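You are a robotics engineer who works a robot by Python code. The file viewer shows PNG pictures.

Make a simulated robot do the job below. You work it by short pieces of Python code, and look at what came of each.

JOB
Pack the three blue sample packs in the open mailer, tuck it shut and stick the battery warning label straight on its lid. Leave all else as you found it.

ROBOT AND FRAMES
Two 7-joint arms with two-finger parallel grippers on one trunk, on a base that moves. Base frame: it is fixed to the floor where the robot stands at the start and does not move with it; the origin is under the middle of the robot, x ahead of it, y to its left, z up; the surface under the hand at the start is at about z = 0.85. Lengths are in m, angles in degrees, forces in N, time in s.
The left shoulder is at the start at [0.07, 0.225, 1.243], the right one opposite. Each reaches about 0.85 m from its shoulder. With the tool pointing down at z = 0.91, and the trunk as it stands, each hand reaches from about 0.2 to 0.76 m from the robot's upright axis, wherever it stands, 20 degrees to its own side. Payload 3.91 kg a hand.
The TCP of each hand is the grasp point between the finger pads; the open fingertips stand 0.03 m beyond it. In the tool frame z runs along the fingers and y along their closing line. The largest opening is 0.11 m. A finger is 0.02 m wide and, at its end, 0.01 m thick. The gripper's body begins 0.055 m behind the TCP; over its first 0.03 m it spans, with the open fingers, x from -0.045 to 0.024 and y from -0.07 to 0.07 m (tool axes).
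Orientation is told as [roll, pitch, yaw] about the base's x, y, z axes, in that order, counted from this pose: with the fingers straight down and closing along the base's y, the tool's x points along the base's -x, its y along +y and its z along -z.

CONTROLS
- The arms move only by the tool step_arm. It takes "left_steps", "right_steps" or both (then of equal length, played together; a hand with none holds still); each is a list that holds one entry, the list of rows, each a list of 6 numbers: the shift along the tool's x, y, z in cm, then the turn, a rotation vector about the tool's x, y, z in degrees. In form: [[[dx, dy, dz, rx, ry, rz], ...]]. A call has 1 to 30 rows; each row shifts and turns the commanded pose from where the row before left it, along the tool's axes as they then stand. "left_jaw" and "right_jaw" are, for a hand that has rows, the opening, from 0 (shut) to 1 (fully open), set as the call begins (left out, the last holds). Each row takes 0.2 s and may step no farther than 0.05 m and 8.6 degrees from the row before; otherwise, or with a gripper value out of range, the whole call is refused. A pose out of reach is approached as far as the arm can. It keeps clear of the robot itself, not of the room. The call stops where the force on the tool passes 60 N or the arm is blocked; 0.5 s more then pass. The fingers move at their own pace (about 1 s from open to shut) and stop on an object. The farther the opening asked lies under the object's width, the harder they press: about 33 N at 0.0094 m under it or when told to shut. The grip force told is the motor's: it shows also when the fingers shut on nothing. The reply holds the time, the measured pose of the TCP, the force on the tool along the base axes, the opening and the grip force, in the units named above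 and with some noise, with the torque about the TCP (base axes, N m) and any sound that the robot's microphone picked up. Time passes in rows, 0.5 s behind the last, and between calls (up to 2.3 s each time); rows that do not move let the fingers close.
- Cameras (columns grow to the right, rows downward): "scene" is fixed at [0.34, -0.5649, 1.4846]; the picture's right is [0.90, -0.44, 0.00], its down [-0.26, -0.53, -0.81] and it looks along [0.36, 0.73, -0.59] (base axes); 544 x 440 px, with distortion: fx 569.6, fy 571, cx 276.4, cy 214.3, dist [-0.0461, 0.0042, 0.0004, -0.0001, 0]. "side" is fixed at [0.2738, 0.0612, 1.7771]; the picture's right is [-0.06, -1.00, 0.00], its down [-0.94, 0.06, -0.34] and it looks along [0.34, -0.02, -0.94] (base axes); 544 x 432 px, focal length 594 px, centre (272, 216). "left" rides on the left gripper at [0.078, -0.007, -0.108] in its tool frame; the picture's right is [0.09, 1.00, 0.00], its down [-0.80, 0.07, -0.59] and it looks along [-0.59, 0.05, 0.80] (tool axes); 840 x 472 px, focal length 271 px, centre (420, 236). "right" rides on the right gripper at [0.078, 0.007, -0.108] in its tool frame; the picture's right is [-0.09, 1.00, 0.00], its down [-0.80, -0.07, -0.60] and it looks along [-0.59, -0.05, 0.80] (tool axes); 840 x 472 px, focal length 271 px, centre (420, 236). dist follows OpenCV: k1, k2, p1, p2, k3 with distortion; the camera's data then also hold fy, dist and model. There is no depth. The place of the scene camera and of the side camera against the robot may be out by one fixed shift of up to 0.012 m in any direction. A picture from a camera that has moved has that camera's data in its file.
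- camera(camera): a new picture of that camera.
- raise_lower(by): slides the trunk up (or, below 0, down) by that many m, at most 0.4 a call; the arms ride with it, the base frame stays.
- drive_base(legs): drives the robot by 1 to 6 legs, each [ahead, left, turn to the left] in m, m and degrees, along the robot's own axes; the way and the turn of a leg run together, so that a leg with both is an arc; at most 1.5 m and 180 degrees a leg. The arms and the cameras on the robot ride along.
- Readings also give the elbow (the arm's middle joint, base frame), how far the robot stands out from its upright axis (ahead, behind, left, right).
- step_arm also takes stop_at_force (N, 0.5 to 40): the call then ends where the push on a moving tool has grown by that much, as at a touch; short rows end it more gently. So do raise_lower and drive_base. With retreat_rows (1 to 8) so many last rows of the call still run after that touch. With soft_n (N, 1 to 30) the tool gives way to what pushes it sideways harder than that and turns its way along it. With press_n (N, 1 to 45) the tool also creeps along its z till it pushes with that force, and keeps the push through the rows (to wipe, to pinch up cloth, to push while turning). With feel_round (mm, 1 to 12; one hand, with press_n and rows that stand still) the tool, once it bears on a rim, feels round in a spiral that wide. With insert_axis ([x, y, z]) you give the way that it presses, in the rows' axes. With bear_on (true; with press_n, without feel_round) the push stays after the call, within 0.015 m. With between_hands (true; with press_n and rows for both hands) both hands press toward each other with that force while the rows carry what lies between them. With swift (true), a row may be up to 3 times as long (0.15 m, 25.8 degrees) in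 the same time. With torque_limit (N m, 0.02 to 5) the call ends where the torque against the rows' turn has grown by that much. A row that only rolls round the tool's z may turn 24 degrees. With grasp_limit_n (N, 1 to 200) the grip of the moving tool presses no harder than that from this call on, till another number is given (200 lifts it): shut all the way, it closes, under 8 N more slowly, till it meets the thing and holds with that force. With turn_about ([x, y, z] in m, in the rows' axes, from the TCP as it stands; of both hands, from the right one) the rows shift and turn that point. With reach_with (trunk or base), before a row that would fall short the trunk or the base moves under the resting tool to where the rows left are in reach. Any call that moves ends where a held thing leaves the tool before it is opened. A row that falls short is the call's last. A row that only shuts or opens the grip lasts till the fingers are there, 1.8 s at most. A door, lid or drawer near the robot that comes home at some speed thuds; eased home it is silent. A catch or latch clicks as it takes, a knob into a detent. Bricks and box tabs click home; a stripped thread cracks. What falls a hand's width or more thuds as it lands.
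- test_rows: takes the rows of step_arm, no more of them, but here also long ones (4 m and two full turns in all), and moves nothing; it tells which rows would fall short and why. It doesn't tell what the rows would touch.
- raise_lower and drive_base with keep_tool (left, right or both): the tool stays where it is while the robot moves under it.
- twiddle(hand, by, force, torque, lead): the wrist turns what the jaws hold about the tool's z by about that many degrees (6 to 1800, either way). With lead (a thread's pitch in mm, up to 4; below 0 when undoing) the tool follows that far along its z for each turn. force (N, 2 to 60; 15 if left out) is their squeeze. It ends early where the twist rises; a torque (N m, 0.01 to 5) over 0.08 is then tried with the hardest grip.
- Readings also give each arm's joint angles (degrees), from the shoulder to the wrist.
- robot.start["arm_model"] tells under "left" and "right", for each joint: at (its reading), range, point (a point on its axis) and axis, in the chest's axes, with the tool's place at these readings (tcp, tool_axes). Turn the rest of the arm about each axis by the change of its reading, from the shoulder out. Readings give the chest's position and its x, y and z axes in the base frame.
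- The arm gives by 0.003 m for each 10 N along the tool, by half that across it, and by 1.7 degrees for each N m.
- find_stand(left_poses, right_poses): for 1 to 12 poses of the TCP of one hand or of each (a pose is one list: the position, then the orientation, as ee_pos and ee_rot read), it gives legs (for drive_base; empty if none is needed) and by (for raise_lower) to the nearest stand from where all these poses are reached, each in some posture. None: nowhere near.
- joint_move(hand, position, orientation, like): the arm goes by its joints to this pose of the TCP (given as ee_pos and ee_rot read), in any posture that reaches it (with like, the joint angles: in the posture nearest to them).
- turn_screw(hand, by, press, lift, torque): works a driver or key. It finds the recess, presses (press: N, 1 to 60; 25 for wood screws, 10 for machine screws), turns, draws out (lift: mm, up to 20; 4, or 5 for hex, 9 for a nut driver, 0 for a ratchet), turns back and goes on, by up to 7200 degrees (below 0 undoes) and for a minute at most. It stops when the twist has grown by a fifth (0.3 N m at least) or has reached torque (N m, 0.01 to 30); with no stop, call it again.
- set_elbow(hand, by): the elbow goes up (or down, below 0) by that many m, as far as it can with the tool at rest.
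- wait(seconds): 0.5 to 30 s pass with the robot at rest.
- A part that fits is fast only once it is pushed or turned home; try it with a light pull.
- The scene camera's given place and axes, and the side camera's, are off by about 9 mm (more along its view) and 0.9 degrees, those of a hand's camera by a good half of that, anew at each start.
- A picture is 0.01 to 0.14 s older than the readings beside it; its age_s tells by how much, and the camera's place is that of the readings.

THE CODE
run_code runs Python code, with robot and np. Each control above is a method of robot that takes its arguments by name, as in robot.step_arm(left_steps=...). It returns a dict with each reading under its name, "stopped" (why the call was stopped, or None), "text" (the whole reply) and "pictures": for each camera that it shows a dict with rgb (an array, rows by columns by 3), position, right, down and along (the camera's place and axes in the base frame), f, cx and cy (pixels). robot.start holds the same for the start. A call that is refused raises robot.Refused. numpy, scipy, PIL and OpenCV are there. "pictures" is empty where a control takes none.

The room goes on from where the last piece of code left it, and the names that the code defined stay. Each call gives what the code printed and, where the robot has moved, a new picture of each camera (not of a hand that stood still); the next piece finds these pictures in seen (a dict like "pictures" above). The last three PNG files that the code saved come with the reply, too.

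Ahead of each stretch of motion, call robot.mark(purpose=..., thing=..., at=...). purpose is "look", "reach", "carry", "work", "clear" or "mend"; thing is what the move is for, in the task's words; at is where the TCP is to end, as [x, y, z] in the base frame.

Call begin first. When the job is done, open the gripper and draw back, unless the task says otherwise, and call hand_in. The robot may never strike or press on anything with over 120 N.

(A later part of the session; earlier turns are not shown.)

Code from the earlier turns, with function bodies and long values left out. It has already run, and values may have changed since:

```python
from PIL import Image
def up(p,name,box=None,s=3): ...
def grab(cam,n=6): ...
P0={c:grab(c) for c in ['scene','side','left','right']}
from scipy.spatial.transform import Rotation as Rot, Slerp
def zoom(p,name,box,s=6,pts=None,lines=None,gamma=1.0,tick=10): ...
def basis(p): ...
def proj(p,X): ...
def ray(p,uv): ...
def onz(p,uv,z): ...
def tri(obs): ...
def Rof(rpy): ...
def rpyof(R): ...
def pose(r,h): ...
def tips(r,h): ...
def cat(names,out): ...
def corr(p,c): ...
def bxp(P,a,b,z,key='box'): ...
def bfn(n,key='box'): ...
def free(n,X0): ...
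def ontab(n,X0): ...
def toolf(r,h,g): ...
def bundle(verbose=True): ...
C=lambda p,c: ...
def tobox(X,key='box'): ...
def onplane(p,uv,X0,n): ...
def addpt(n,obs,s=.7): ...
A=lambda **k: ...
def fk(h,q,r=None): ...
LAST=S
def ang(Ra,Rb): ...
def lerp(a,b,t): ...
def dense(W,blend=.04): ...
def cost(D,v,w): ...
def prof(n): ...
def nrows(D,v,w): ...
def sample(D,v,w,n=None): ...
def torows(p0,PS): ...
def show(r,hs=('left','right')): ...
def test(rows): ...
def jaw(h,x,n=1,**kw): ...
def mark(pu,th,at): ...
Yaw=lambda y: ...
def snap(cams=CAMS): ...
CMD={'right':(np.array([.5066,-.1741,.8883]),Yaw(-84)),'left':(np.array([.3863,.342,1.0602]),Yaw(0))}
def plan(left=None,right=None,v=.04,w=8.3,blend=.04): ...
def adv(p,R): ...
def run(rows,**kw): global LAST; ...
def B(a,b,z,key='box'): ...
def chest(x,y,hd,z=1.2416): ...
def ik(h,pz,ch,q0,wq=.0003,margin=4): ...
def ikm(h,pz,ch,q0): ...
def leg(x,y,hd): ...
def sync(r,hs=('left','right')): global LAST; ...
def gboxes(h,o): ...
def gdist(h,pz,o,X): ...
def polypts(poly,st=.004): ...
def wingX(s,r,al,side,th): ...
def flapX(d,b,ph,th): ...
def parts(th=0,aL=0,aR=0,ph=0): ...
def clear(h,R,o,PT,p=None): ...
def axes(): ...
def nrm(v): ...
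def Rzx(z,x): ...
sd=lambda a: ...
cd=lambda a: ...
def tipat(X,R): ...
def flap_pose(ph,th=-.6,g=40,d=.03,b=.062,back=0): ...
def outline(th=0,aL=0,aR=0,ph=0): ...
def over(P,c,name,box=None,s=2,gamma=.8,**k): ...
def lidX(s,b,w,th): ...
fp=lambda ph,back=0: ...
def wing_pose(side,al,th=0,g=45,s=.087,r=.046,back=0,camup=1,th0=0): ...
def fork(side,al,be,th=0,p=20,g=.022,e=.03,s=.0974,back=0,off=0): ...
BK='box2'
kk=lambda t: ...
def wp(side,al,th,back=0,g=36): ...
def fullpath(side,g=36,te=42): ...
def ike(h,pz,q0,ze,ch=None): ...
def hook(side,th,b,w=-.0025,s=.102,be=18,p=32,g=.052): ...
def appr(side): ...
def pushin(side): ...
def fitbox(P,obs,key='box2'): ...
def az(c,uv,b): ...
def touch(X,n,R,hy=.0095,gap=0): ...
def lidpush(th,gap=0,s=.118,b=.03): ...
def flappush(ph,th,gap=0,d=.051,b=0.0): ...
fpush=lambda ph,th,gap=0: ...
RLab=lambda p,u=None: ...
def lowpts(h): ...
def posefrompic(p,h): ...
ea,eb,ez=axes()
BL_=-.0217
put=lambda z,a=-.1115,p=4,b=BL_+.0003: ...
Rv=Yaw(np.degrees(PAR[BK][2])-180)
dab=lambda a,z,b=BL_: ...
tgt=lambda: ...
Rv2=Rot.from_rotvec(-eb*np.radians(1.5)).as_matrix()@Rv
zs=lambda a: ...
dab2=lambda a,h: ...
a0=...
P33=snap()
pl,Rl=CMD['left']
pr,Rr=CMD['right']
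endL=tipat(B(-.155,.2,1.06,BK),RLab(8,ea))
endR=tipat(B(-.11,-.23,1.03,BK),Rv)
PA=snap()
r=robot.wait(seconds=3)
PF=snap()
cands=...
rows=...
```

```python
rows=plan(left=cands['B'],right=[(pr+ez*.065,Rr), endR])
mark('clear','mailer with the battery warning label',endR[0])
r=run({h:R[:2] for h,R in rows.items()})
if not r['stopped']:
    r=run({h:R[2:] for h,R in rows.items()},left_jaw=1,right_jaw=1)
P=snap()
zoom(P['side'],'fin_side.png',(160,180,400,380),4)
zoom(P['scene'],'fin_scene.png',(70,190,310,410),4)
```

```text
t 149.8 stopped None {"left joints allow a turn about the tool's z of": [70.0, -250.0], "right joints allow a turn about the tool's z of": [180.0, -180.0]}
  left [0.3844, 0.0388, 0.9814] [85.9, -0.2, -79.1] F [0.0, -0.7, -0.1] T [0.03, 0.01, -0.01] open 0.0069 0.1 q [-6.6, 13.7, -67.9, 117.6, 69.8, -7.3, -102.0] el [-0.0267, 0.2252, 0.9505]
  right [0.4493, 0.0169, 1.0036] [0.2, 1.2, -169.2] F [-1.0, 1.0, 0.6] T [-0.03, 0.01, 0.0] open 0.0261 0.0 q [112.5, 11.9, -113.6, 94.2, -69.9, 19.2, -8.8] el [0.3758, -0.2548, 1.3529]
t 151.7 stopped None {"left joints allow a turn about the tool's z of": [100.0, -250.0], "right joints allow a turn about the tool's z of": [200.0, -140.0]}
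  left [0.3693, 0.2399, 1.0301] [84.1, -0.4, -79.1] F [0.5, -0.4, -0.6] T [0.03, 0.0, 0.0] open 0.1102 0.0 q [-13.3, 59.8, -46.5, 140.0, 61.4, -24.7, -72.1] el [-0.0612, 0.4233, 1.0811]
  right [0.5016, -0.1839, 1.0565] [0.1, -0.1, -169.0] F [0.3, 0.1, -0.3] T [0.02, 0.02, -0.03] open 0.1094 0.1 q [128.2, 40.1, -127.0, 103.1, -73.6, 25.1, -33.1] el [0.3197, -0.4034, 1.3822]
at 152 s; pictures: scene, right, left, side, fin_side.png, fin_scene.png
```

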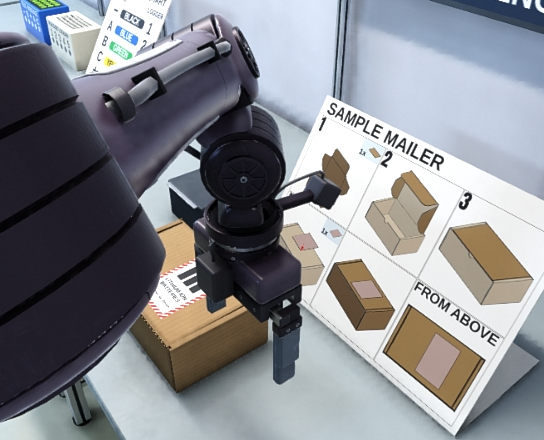

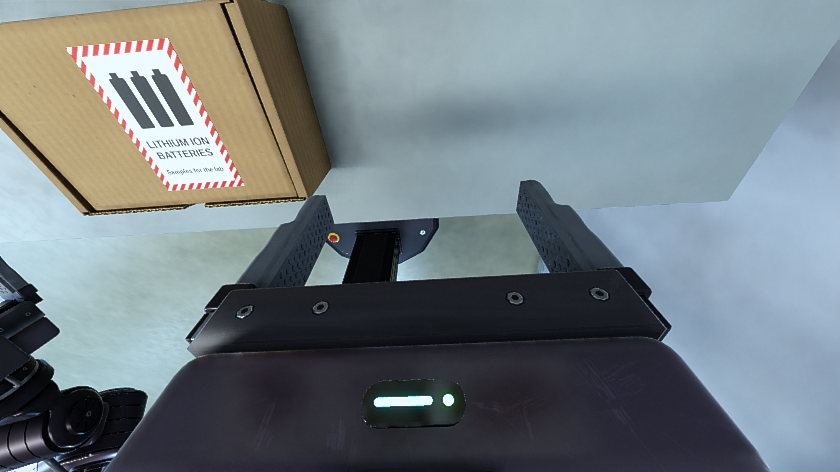

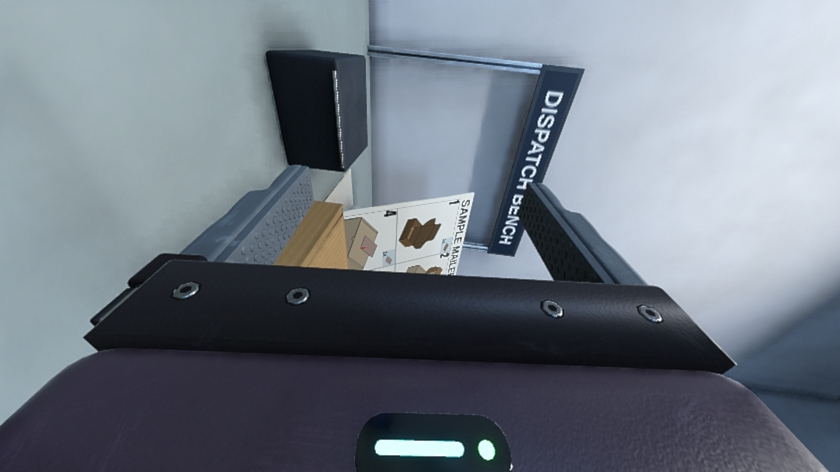

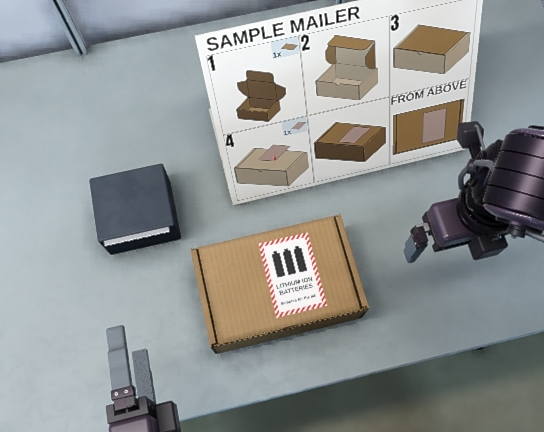

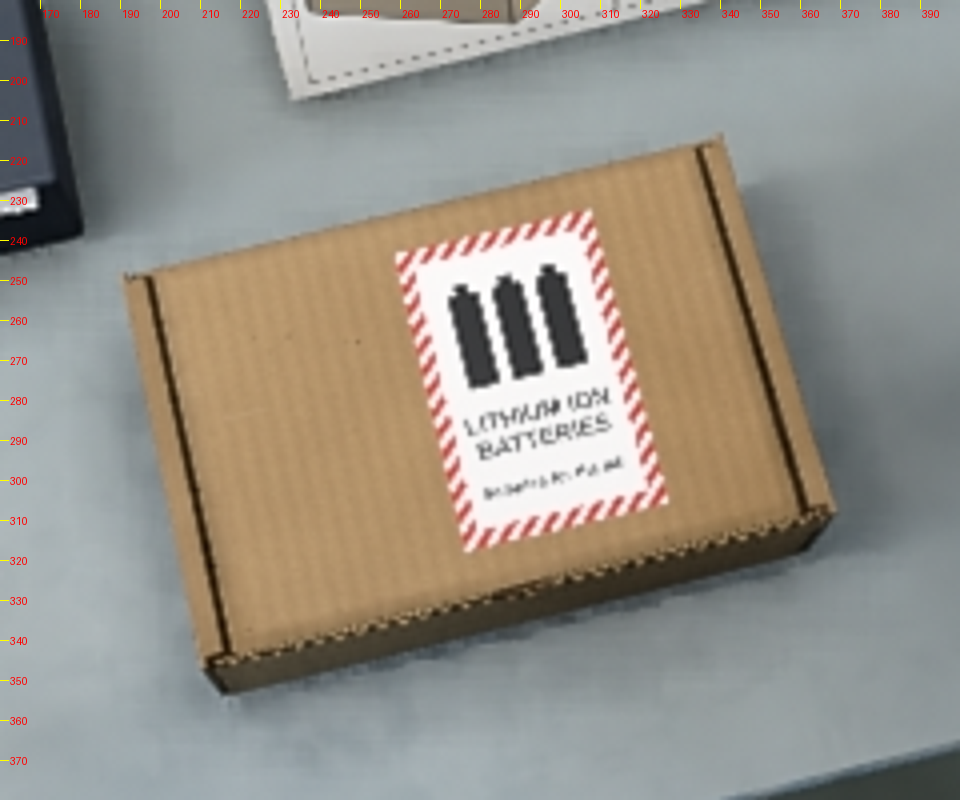

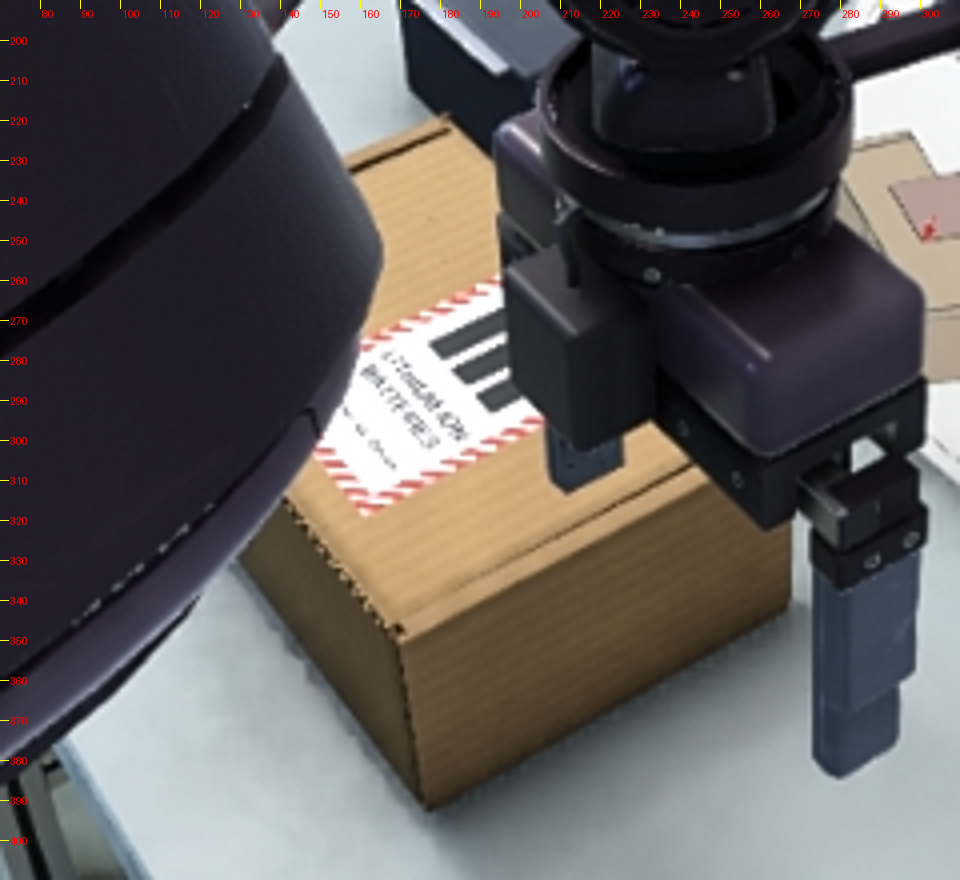

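```python
P=snap()
zoom(P['right'],'fin_r.png',(0,0,350,240),3.5,tick=50)
zoom(P['side'],'fin_side.png',(160,180,400,380),4,lines=[proj(C(P['side'],'side'),tgt())])
Image.fromarray(np.hstack([P0['side']['rgb'],P['side']['rgb']])).save('cmp.png')
```

```text
at 152 s; pictures: fin_r.png, fin_side.png, cmp.png
```

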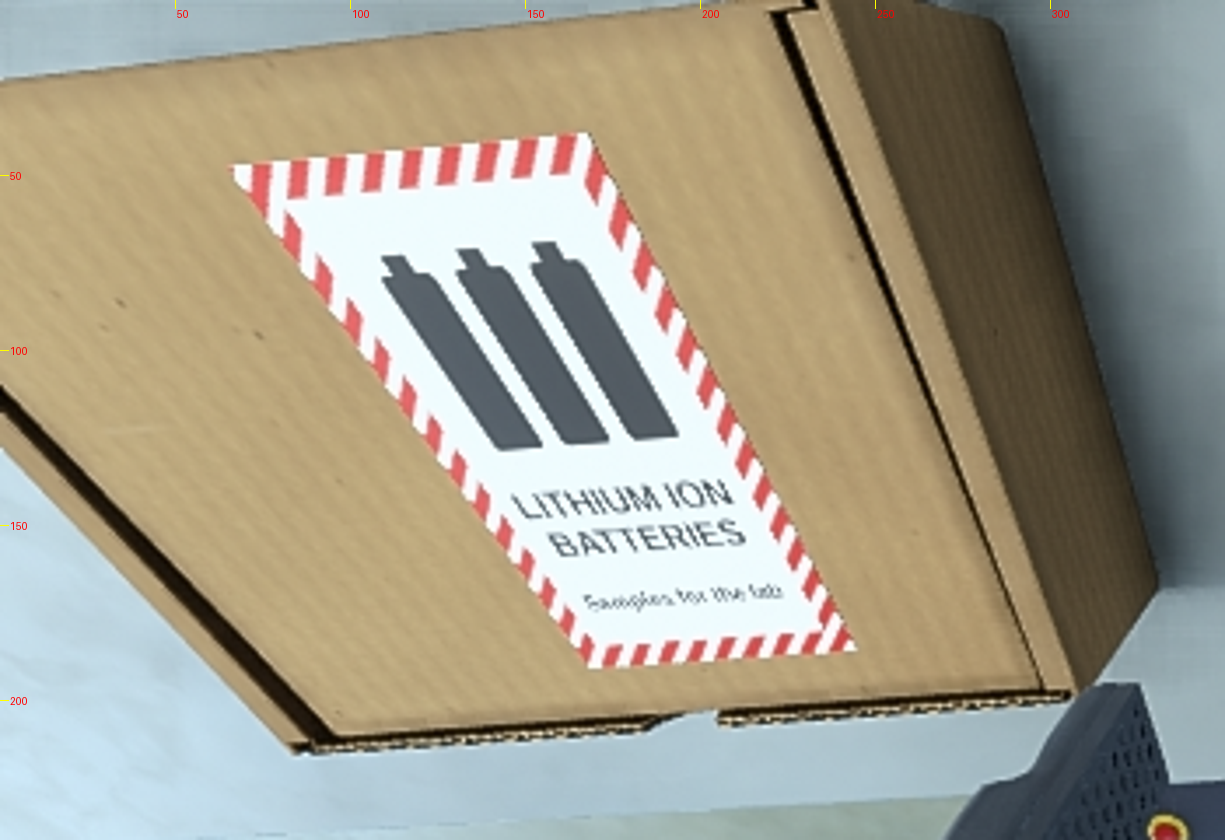

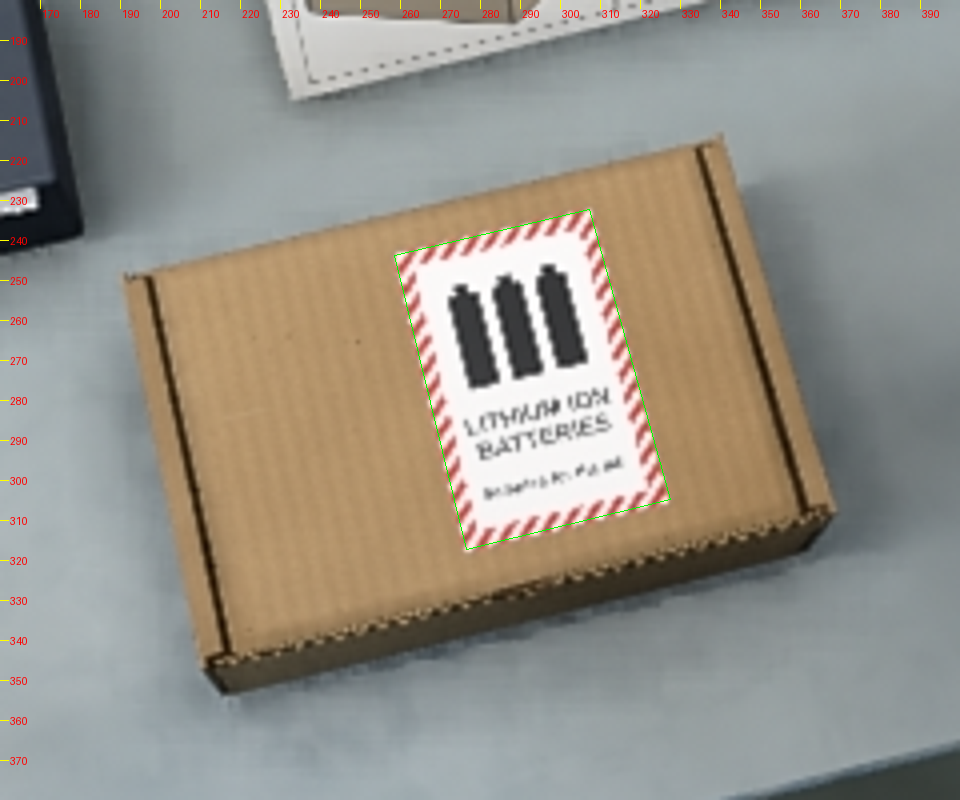

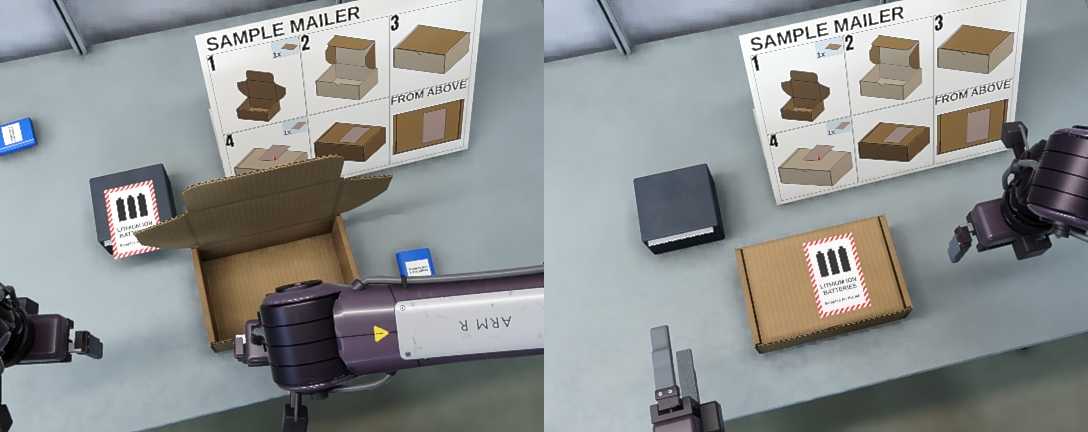

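Request:
hand_in()

```text
Handed in.
```

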